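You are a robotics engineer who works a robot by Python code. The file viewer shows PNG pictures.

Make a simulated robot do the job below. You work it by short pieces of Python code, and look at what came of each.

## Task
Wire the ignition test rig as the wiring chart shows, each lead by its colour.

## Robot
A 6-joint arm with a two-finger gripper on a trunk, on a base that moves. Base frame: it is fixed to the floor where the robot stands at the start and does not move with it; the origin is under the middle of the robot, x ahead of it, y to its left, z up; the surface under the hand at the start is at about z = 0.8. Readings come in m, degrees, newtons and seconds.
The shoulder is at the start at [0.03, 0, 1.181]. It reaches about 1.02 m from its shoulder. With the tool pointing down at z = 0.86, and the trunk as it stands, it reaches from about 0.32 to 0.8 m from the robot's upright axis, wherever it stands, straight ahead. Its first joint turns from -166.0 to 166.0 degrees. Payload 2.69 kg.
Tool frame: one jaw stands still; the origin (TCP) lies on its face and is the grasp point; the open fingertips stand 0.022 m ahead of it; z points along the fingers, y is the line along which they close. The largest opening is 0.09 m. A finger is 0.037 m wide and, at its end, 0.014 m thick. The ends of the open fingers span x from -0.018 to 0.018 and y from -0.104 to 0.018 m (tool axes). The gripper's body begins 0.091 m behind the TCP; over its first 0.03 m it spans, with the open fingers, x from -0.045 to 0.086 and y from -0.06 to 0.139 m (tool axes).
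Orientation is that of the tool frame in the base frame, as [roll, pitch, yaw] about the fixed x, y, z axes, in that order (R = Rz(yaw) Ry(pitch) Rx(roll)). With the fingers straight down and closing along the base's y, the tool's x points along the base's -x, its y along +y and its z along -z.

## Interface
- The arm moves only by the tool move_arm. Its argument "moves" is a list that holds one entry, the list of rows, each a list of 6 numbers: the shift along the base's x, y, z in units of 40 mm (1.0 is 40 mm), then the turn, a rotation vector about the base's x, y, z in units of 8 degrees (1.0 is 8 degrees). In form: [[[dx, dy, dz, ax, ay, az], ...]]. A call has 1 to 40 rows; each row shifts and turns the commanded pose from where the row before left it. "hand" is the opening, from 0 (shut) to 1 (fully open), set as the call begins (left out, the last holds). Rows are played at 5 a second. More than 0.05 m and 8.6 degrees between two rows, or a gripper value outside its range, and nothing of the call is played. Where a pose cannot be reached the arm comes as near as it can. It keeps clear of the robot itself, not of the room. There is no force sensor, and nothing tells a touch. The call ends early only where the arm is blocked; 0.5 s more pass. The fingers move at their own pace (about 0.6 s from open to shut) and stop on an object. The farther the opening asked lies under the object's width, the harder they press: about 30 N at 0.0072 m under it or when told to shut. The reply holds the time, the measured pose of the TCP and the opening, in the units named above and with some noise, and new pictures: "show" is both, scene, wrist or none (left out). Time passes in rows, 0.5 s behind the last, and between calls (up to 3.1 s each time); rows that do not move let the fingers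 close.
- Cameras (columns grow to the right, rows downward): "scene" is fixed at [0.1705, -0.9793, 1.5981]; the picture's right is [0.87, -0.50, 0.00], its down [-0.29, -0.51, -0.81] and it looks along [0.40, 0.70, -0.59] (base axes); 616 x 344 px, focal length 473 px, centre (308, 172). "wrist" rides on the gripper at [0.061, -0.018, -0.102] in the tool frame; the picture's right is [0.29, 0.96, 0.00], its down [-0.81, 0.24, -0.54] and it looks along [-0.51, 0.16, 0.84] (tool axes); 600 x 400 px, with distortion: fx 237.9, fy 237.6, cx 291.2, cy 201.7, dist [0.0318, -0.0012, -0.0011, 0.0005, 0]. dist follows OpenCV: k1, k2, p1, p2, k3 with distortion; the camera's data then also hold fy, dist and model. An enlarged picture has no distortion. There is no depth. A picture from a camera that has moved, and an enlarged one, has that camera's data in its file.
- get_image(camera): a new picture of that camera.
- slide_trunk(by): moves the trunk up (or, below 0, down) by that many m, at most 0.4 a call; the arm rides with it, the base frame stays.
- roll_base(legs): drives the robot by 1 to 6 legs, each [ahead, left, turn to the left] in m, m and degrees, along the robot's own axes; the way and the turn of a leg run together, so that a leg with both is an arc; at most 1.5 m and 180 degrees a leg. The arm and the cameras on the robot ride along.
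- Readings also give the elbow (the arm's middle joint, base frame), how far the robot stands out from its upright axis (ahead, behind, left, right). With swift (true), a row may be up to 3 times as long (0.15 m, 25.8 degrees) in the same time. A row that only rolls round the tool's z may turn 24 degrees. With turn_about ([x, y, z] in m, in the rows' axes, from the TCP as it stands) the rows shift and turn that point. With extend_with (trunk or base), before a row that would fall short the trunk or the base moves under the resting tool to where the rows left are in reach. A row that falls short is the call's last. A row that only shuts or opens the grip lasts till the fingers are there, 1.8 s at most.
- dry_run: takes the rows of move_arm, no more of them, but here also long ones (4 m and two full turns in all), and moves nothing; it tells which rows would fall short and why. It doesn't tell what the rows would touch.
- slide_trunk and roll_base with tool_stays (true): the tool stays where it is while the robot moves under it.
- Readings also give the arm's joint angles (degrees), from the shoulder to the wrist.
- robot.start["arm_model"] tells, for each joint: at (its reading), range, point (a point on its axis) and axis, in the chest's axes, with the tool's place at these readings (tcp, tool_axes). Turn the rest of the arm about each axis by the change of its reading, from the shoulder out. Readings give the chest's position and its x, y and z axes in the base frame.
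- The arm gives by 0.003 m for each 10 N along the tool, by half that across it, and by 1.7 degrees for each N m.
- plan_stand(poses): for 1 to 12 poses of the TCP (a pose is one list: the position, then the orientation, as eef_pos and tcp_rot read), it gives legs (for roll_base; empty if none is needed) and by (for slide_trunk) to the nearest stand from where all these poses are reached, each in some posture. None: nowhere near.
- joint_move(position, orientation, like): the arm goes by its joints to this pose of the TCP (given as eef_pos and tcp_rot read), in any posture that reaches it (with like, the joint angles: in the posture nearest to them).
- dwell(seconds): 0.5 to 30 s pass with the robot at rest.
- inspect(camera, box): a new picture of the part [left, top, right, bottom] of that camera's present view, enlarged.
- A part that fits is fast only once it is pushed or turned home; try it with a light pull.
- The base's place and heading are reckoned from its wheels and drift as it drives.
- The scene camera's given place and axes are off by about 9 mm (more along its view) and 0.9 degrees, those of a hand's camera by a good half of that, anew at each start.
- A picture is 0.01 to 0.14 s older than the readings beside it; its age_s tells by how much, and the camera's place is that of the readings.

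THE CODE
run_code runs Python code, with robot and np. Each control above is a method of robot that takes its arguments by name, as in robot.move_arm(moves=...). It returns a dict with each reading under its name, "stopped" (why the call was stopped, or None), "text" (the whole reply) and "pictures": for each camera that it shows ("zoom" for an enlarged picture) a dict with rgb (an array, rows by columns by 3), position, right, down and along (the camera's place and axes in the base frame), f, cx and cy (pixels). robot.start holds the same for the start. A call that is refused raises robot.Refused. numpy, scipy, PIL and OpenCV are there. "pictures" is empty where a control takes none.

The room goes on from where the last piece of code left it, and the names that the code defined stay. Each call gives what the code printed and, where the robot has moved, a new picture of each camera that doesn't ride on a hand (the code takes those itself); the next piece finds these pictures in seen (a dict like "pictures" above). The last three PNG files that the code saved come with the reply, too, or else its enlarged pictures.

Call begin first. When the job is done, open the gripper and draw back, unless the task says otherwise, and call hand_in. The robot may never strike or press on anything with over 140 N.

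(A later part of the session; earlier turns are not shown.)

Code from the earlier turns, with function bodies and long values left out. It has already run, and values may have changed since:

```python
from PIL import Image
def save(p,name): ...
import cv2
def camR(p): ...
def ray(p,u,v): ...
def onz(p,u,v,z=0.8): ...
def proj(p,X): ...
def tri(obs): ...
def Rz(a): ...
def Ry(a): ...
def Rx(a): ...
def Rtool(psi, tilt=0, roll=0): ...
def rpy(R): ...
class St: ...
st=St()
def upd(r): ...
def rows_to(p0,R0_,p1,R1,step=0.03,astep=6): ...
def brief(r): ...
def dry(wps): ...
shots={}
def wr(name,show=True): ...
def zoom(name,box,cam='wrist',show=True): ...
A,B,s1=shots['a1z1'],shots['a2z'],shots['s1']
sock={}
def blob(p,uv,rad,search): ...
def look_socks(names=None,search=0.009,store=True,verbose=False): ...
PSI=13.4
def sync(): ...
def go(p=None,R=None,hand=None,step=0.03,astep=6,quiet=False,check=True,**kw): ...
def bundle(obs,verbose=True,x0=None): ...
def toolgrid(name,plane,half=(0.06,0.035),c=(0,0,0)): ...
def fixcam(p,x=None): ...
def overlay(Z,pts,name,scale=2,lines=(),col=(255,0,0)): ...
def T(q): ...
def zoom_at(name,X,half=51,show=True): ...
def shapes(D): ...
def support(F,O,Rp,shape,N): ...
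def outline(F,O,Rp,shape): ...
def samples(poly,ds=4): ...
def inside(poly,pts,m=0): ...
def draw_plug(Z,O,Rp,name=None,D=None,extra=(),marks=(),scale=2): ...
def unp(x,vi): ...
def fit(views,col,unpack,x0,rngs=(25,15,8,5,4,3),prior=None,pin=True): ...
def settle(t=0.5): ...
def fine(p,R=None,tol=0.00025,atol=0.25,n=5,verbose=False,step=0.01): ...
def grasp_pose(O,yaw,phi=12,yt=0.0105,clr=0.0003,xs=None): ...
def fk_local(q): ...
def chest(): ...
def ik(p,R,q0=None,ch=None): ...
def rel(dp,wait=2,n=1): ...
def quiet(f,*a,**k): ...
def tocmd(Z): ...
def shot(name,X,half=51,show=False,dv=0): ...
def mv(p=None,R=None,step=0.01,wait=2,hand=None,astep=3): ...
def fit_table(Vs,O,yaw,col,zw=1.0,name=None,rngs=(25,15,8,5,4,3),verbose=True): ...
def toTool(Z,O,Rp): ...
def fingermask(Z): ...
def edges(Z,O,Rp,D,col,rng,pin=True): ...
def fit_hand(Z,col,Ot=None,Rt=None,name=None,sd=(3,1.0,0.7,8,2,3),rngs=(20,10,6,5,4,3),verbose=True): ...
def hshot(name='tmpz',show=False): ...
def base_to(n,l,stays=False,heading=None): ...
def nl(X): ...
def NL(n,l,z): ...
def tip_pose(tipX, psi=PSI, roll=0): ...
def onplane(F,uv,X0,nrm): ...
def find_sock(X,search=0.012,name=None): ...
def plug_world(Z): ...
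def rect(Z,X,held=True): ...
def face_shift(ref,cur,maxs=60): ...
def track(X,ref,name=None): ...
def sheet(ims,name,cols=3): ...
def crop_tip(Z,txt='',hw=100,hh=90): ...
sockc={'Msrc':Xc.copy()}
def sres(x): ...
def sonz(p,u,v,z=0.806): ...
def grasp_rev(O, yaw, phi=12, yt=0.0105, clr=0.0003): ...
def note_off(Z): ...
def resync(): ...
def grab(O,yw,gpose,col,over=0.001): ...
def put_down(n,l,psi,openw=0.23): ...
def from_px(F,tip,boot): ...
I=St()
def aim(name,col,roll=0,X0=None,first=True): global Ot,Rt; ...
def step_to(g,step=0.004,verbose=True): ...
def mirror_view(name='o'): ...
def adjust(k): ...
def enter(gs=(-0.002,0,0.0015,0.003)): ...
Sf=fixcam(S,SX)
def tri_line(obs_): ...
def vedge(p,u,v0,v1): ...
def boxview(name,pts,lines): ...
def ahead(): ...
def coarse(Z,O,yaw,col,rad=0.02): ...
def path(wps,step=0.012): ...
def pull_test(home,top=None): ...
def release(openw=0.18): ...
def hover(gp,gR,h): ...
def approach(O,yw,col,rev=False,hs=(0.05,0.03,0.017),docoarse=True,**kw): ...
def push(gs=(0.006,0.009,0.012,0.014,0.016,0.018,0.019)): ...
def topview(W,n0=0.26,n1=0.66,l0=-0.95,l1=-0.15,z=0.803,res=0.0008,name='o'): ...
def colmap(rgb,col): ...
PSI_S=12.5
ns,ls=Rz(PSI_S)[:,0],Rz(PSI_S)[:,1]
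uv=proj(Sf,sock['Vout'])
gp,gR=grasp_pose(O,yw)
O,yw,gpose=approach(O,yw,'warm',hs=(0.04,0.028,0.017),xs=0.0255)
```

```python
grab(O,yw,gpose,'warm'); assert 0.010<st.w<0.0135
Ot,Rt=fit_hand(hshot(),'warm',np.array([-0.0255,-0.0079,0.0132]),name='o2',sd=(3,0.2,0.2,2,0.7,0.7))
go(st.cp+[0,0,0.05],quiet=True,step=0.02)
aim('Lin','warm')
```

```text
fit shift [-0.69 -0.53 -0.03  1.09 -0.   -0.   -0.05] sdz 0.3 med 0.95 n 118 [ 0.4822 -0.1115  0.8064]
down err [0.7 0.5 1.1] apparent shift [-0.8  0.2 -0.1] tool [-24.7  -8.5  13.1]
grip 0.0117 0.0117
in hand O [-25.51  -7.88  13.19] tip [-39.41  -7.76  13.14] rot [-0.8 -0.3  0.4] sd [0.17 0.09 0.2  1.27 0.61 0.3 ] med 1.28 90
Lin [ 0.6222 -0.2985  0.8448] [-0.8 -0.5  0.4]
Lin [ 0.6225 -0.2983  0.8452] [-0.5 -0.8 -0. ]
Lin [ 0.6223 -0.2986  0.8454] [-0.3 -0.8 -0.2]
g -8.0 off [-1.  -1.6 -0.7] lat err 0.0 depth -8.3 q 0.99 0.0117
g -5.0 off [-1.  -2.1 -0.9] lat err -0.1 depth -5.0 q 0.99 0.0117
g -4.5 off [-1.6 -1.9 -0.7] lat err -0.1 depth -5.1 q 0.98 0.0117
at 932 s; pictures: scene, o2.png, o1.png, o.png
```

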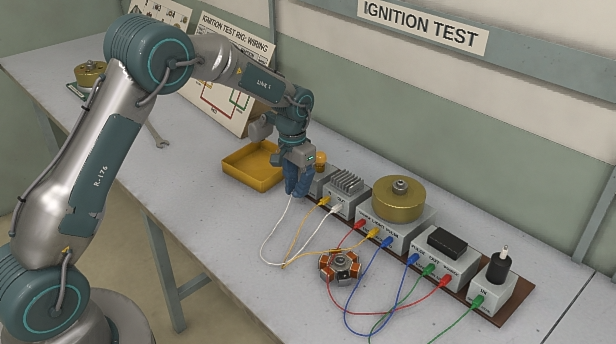

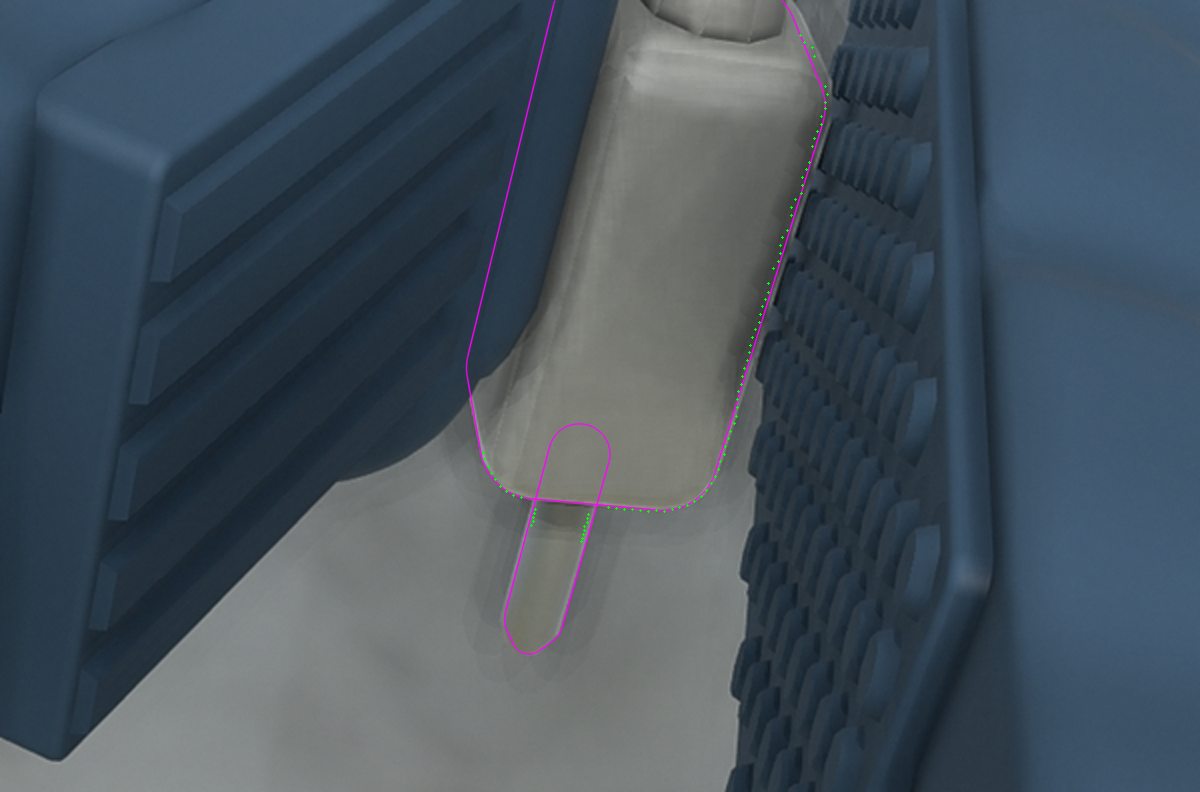

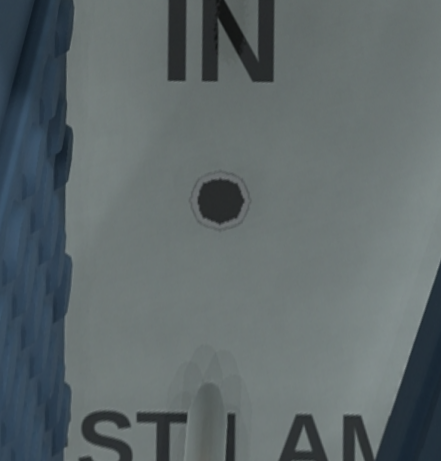

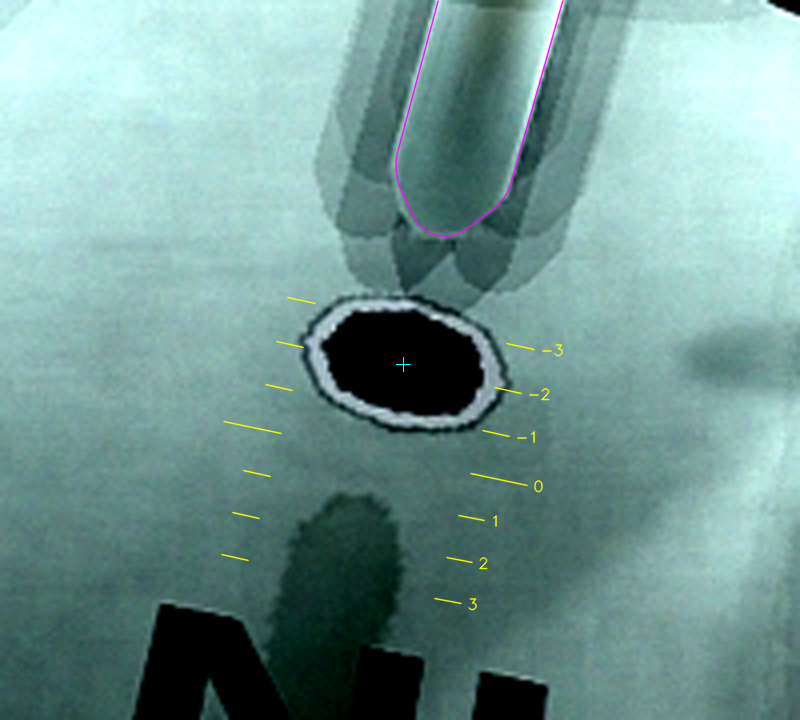

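```python
adjust(0.3)
enter(); Image.open('o.png').save('o1.png')
assert I.depth>0.0015
push()
```

```text
g -2.0 off [-1.  -0.5 -1.5] lat err 0.3 depth -2.6 q 0.98 0.0117
g 0.0 off [-0.2 -0.6 -0.8] lat err -0.1 depth 0.3 q 0.97 0.0117
g 1.5 off [-1.7 -0.9 -0.7] lat err -0.7 depth 1.3 q 0.98 0.0117
g 3.0 off [-0.1  0.  -0.1] lat err -0.3 depth 3.0 q 0.98 0.0117
g 6.0 off [-2.4  0.1 -0. ] lat err -0.4 depth 4.7 q 0.95 0.0117
g 9.0 off [-1.9 -0.4 -0.1] lat err -0.4 depth 8.1 q 0.96 0.0117
g 12.0 off [-2.7 -0.7  0.3] lat err -0.6 depth 9.6 q 0.92 0.0117
g 14.0 off [-4.1 -1.2 -0.3] lat err -0.7 depth 11.0 q 0.90 0.0117
g 16.0 off [-2.8 -1.  -0.1] lat err -0.5 depth 14.2 q 0.86 0.0117
g 18.0 off [-4.1 -0.4  0. ] lat err -0.7 depth 14.9 q 0.78 0.0117
g 19.0 off [-5.1 -0.3  0. ] lat err -0.8 depth 15.1 q 0.73 0.0117
at 941 s; pictures: scene, o1.png, o.png
```

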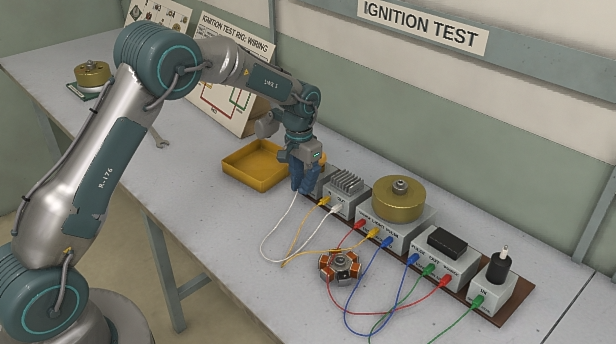

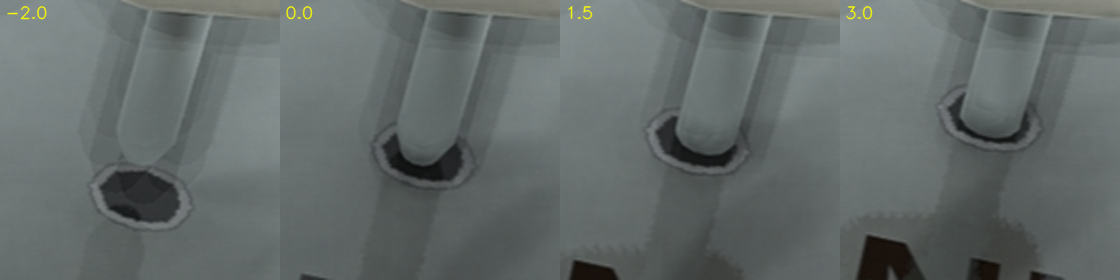

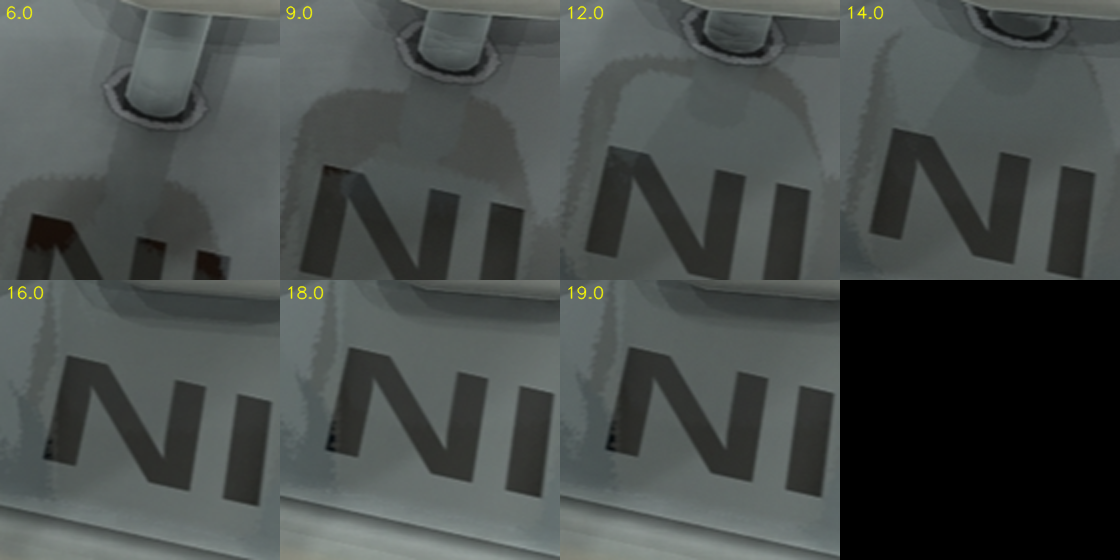

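```python
pull_test(0.0147)
sockc['Lin']=I.X+I.d
release(); go(NL(0.56,-0.32,1.06),Rtool(PSI_S,0,0),hand=1.0,quiet=True)
ims=[]
for grp in(['Lin','Vin','Vout'],['Msrc','Mlight','Mpulse'],['Ipulse','Iout','Isrc','Cin']):
    for k in grp:
        v=nl(sock[k]); Xk=sockc['Vout']+(v[1]-nl(sock['Vout'])[1])*(Rz(12.1)@[0,1,0])
        if k==grp[0]:
            lm=np.mean([nl(sock[q])[1] for q in grp])-v[1]
            P=Xk+lm*ls+0.045*ns+0.018*ls; P[2]=1.03
            if grp[0]=='Ipulse': P=P-0.02*ns+0.04*ls
            try: go(P,Rtool(PSI_S,0,0),quiet=True)
            except RuntimeError as ex: print(str(ex)[:150])
            resync()
        Z=shot('tmpz',Xk-0.012*ns,51); F=fixcam(Z)
        gx,gy=np.meshgrid(np.arange(0.018,-0.018,-0.00015),np.arange(0.018,-0.042,-0.00015))
        Pw=Xk+gx[...,None]*ls+gy[...,None]*ns; c=(Pw-F['position'])@camR(F)
        a=cv2.remap(np.array(Z['rgb']),(c[...,0]/c[...,2]*F['f']+F['cx']).astype(np.float32),(c[...,1]/c[...,2]*F['f']+F['cy']).astype(np.float32),cv2.INTER_CUBIC)
        cv2.putText(a,k,(4,390),cv2.FONT_HERSHEY_SIMPLEX,0.6,(0,0,0),1,cv2.LINE_AA); ims.append(a)
sheet(ims,'o1',5)
```

```text
g 14.7 off [-0.8 -0.7 -0. ] lat err -0.3 depth 14.2 q 0.93 0.0117
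g 12.7 off [ 1.  -1.1 -0.2] lat err 0.0 depth 14.0 q 0.92 0.0117
g 18.2 off [-4.6 -1.1  0. ] lat err -0.7 depth 15.0 q 0.78 0.0117
g 15.2 off [-1.3 -0.7 -0.2] lat err -0.3 depth 14.4 q 0.91 0.0117
at 958 s; pictures: scene, o.png, o1.png
```

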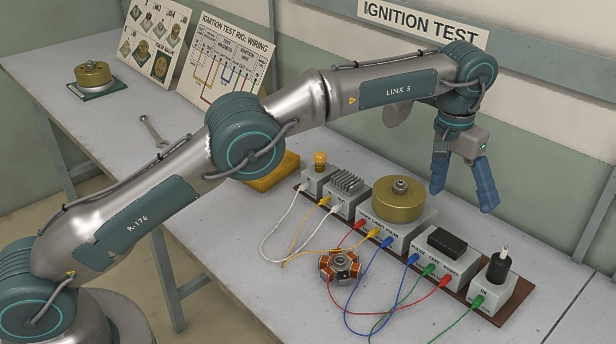

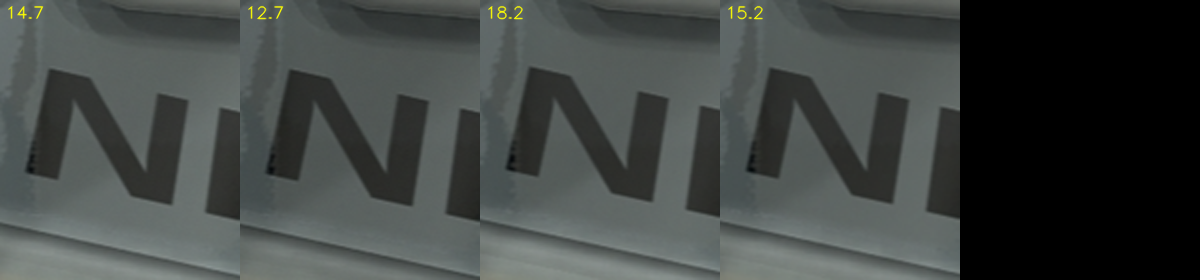

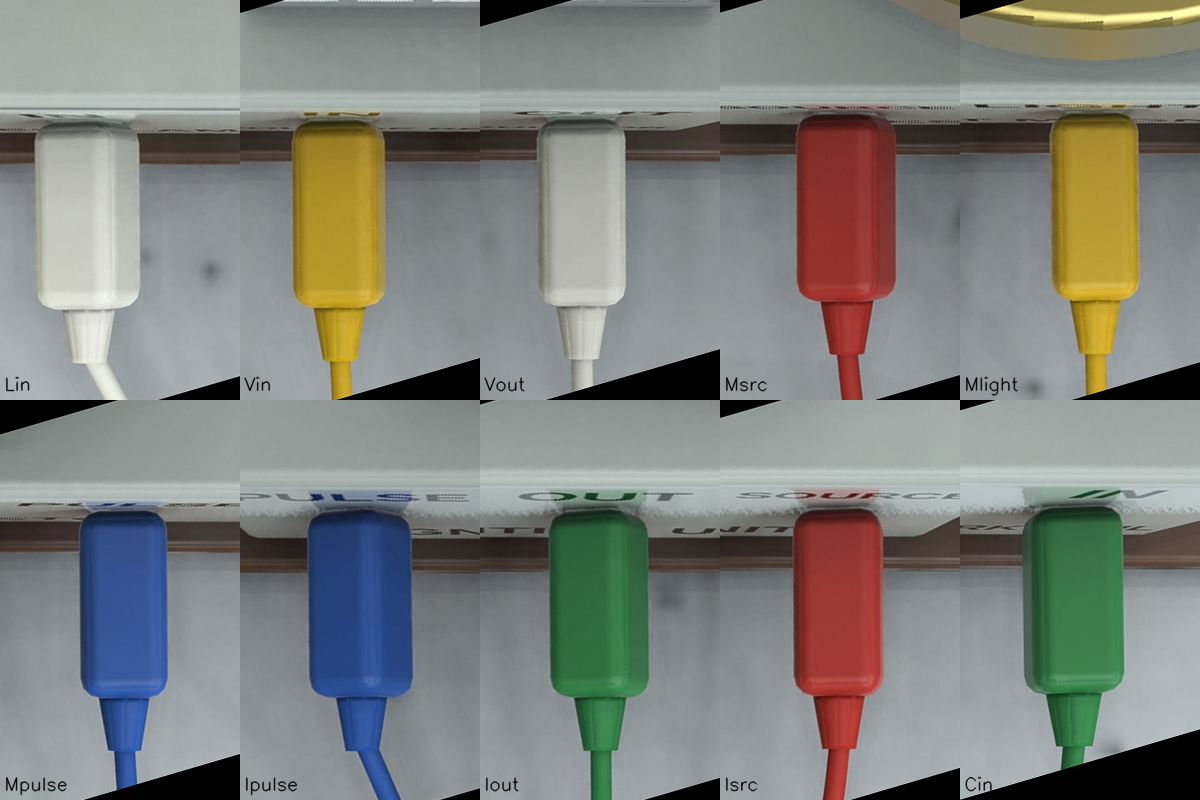

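```python
go(NL(0.52,-0.55,1.12),Rtool(PSI,0,0),hand=1.0,quiet=True)
base_to(-0.15,-0.05)
go(NL(0.33,-0.05,1.25),Rtool(PSI,0,0),hand=1.0,quiet=True); settle(5); print(st.w,nl(st.p))
A_=zoom('tmpz',[280,140,530,320],cam='scene',show=False)['rgb']; B_=zoom('tmpz',[165,10,290,140],cam='scene',show=False)['rgb']
Sn=robot.get_image(camera='scene')['pictures']['scene']['rgb']
sheet([A_,s1['rgb'],Sn,robot.start['pictures']['scene']['rgb']],'o',2)
C_=zoom('tmpz',[270,150,420,280],cam='scene',show=False)['rgb']
sheet([B_,C_],'o1',2)
```

```text
None [-0.1396, -0.0882, 12.1] [ 0.4665 -0.1672  1.1205] [-179.9, 0.1, -166.7] [20.9, 23.2, 0.0, 72.8, -0.2, 83.6, -21.9]
0.0901 [ 0.3303 -0.0471  1.249 ]
at 971 s; pictures: scene, o.png, o1.png
```

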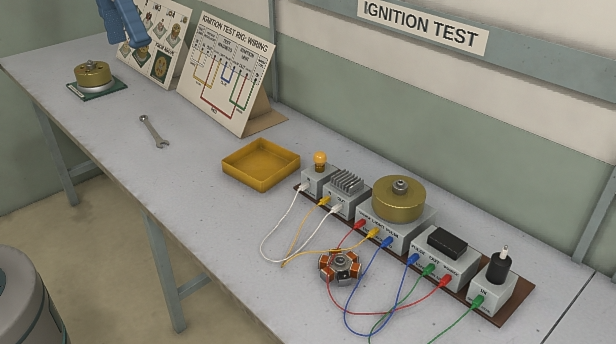

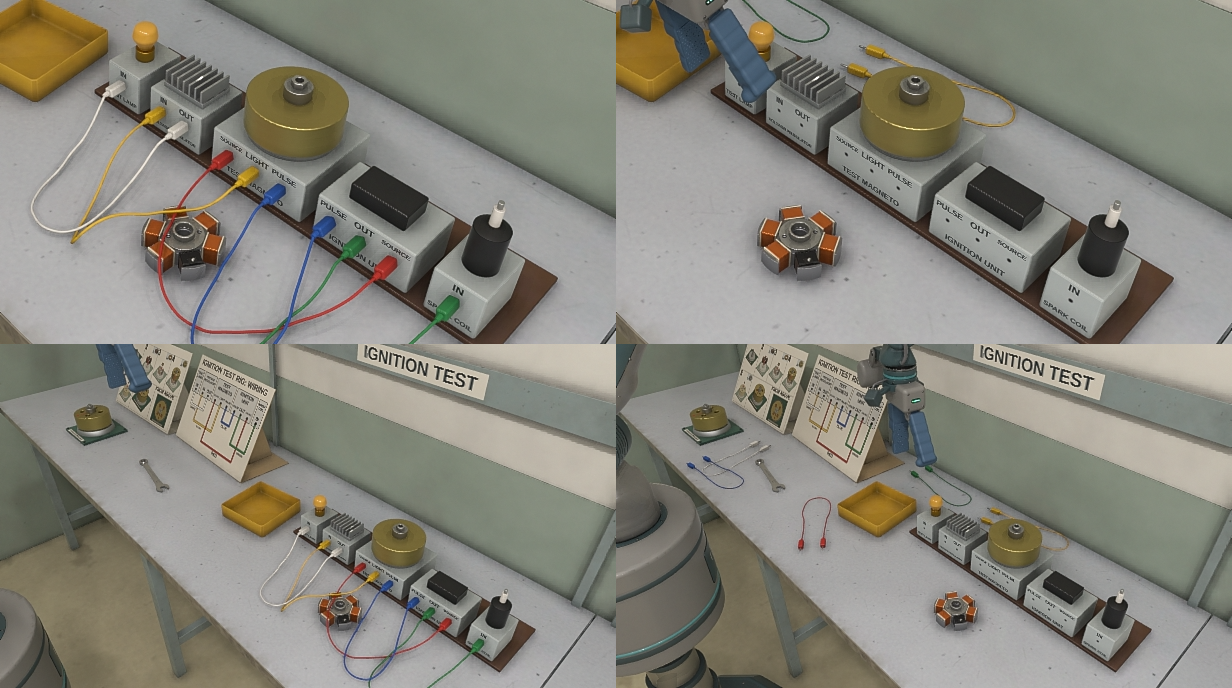

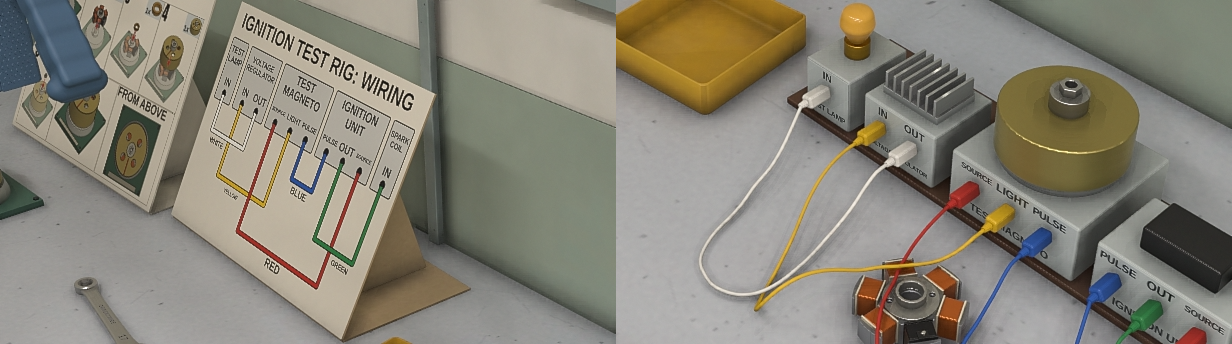

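Request:
hand_in()

```text
Handed in.
```

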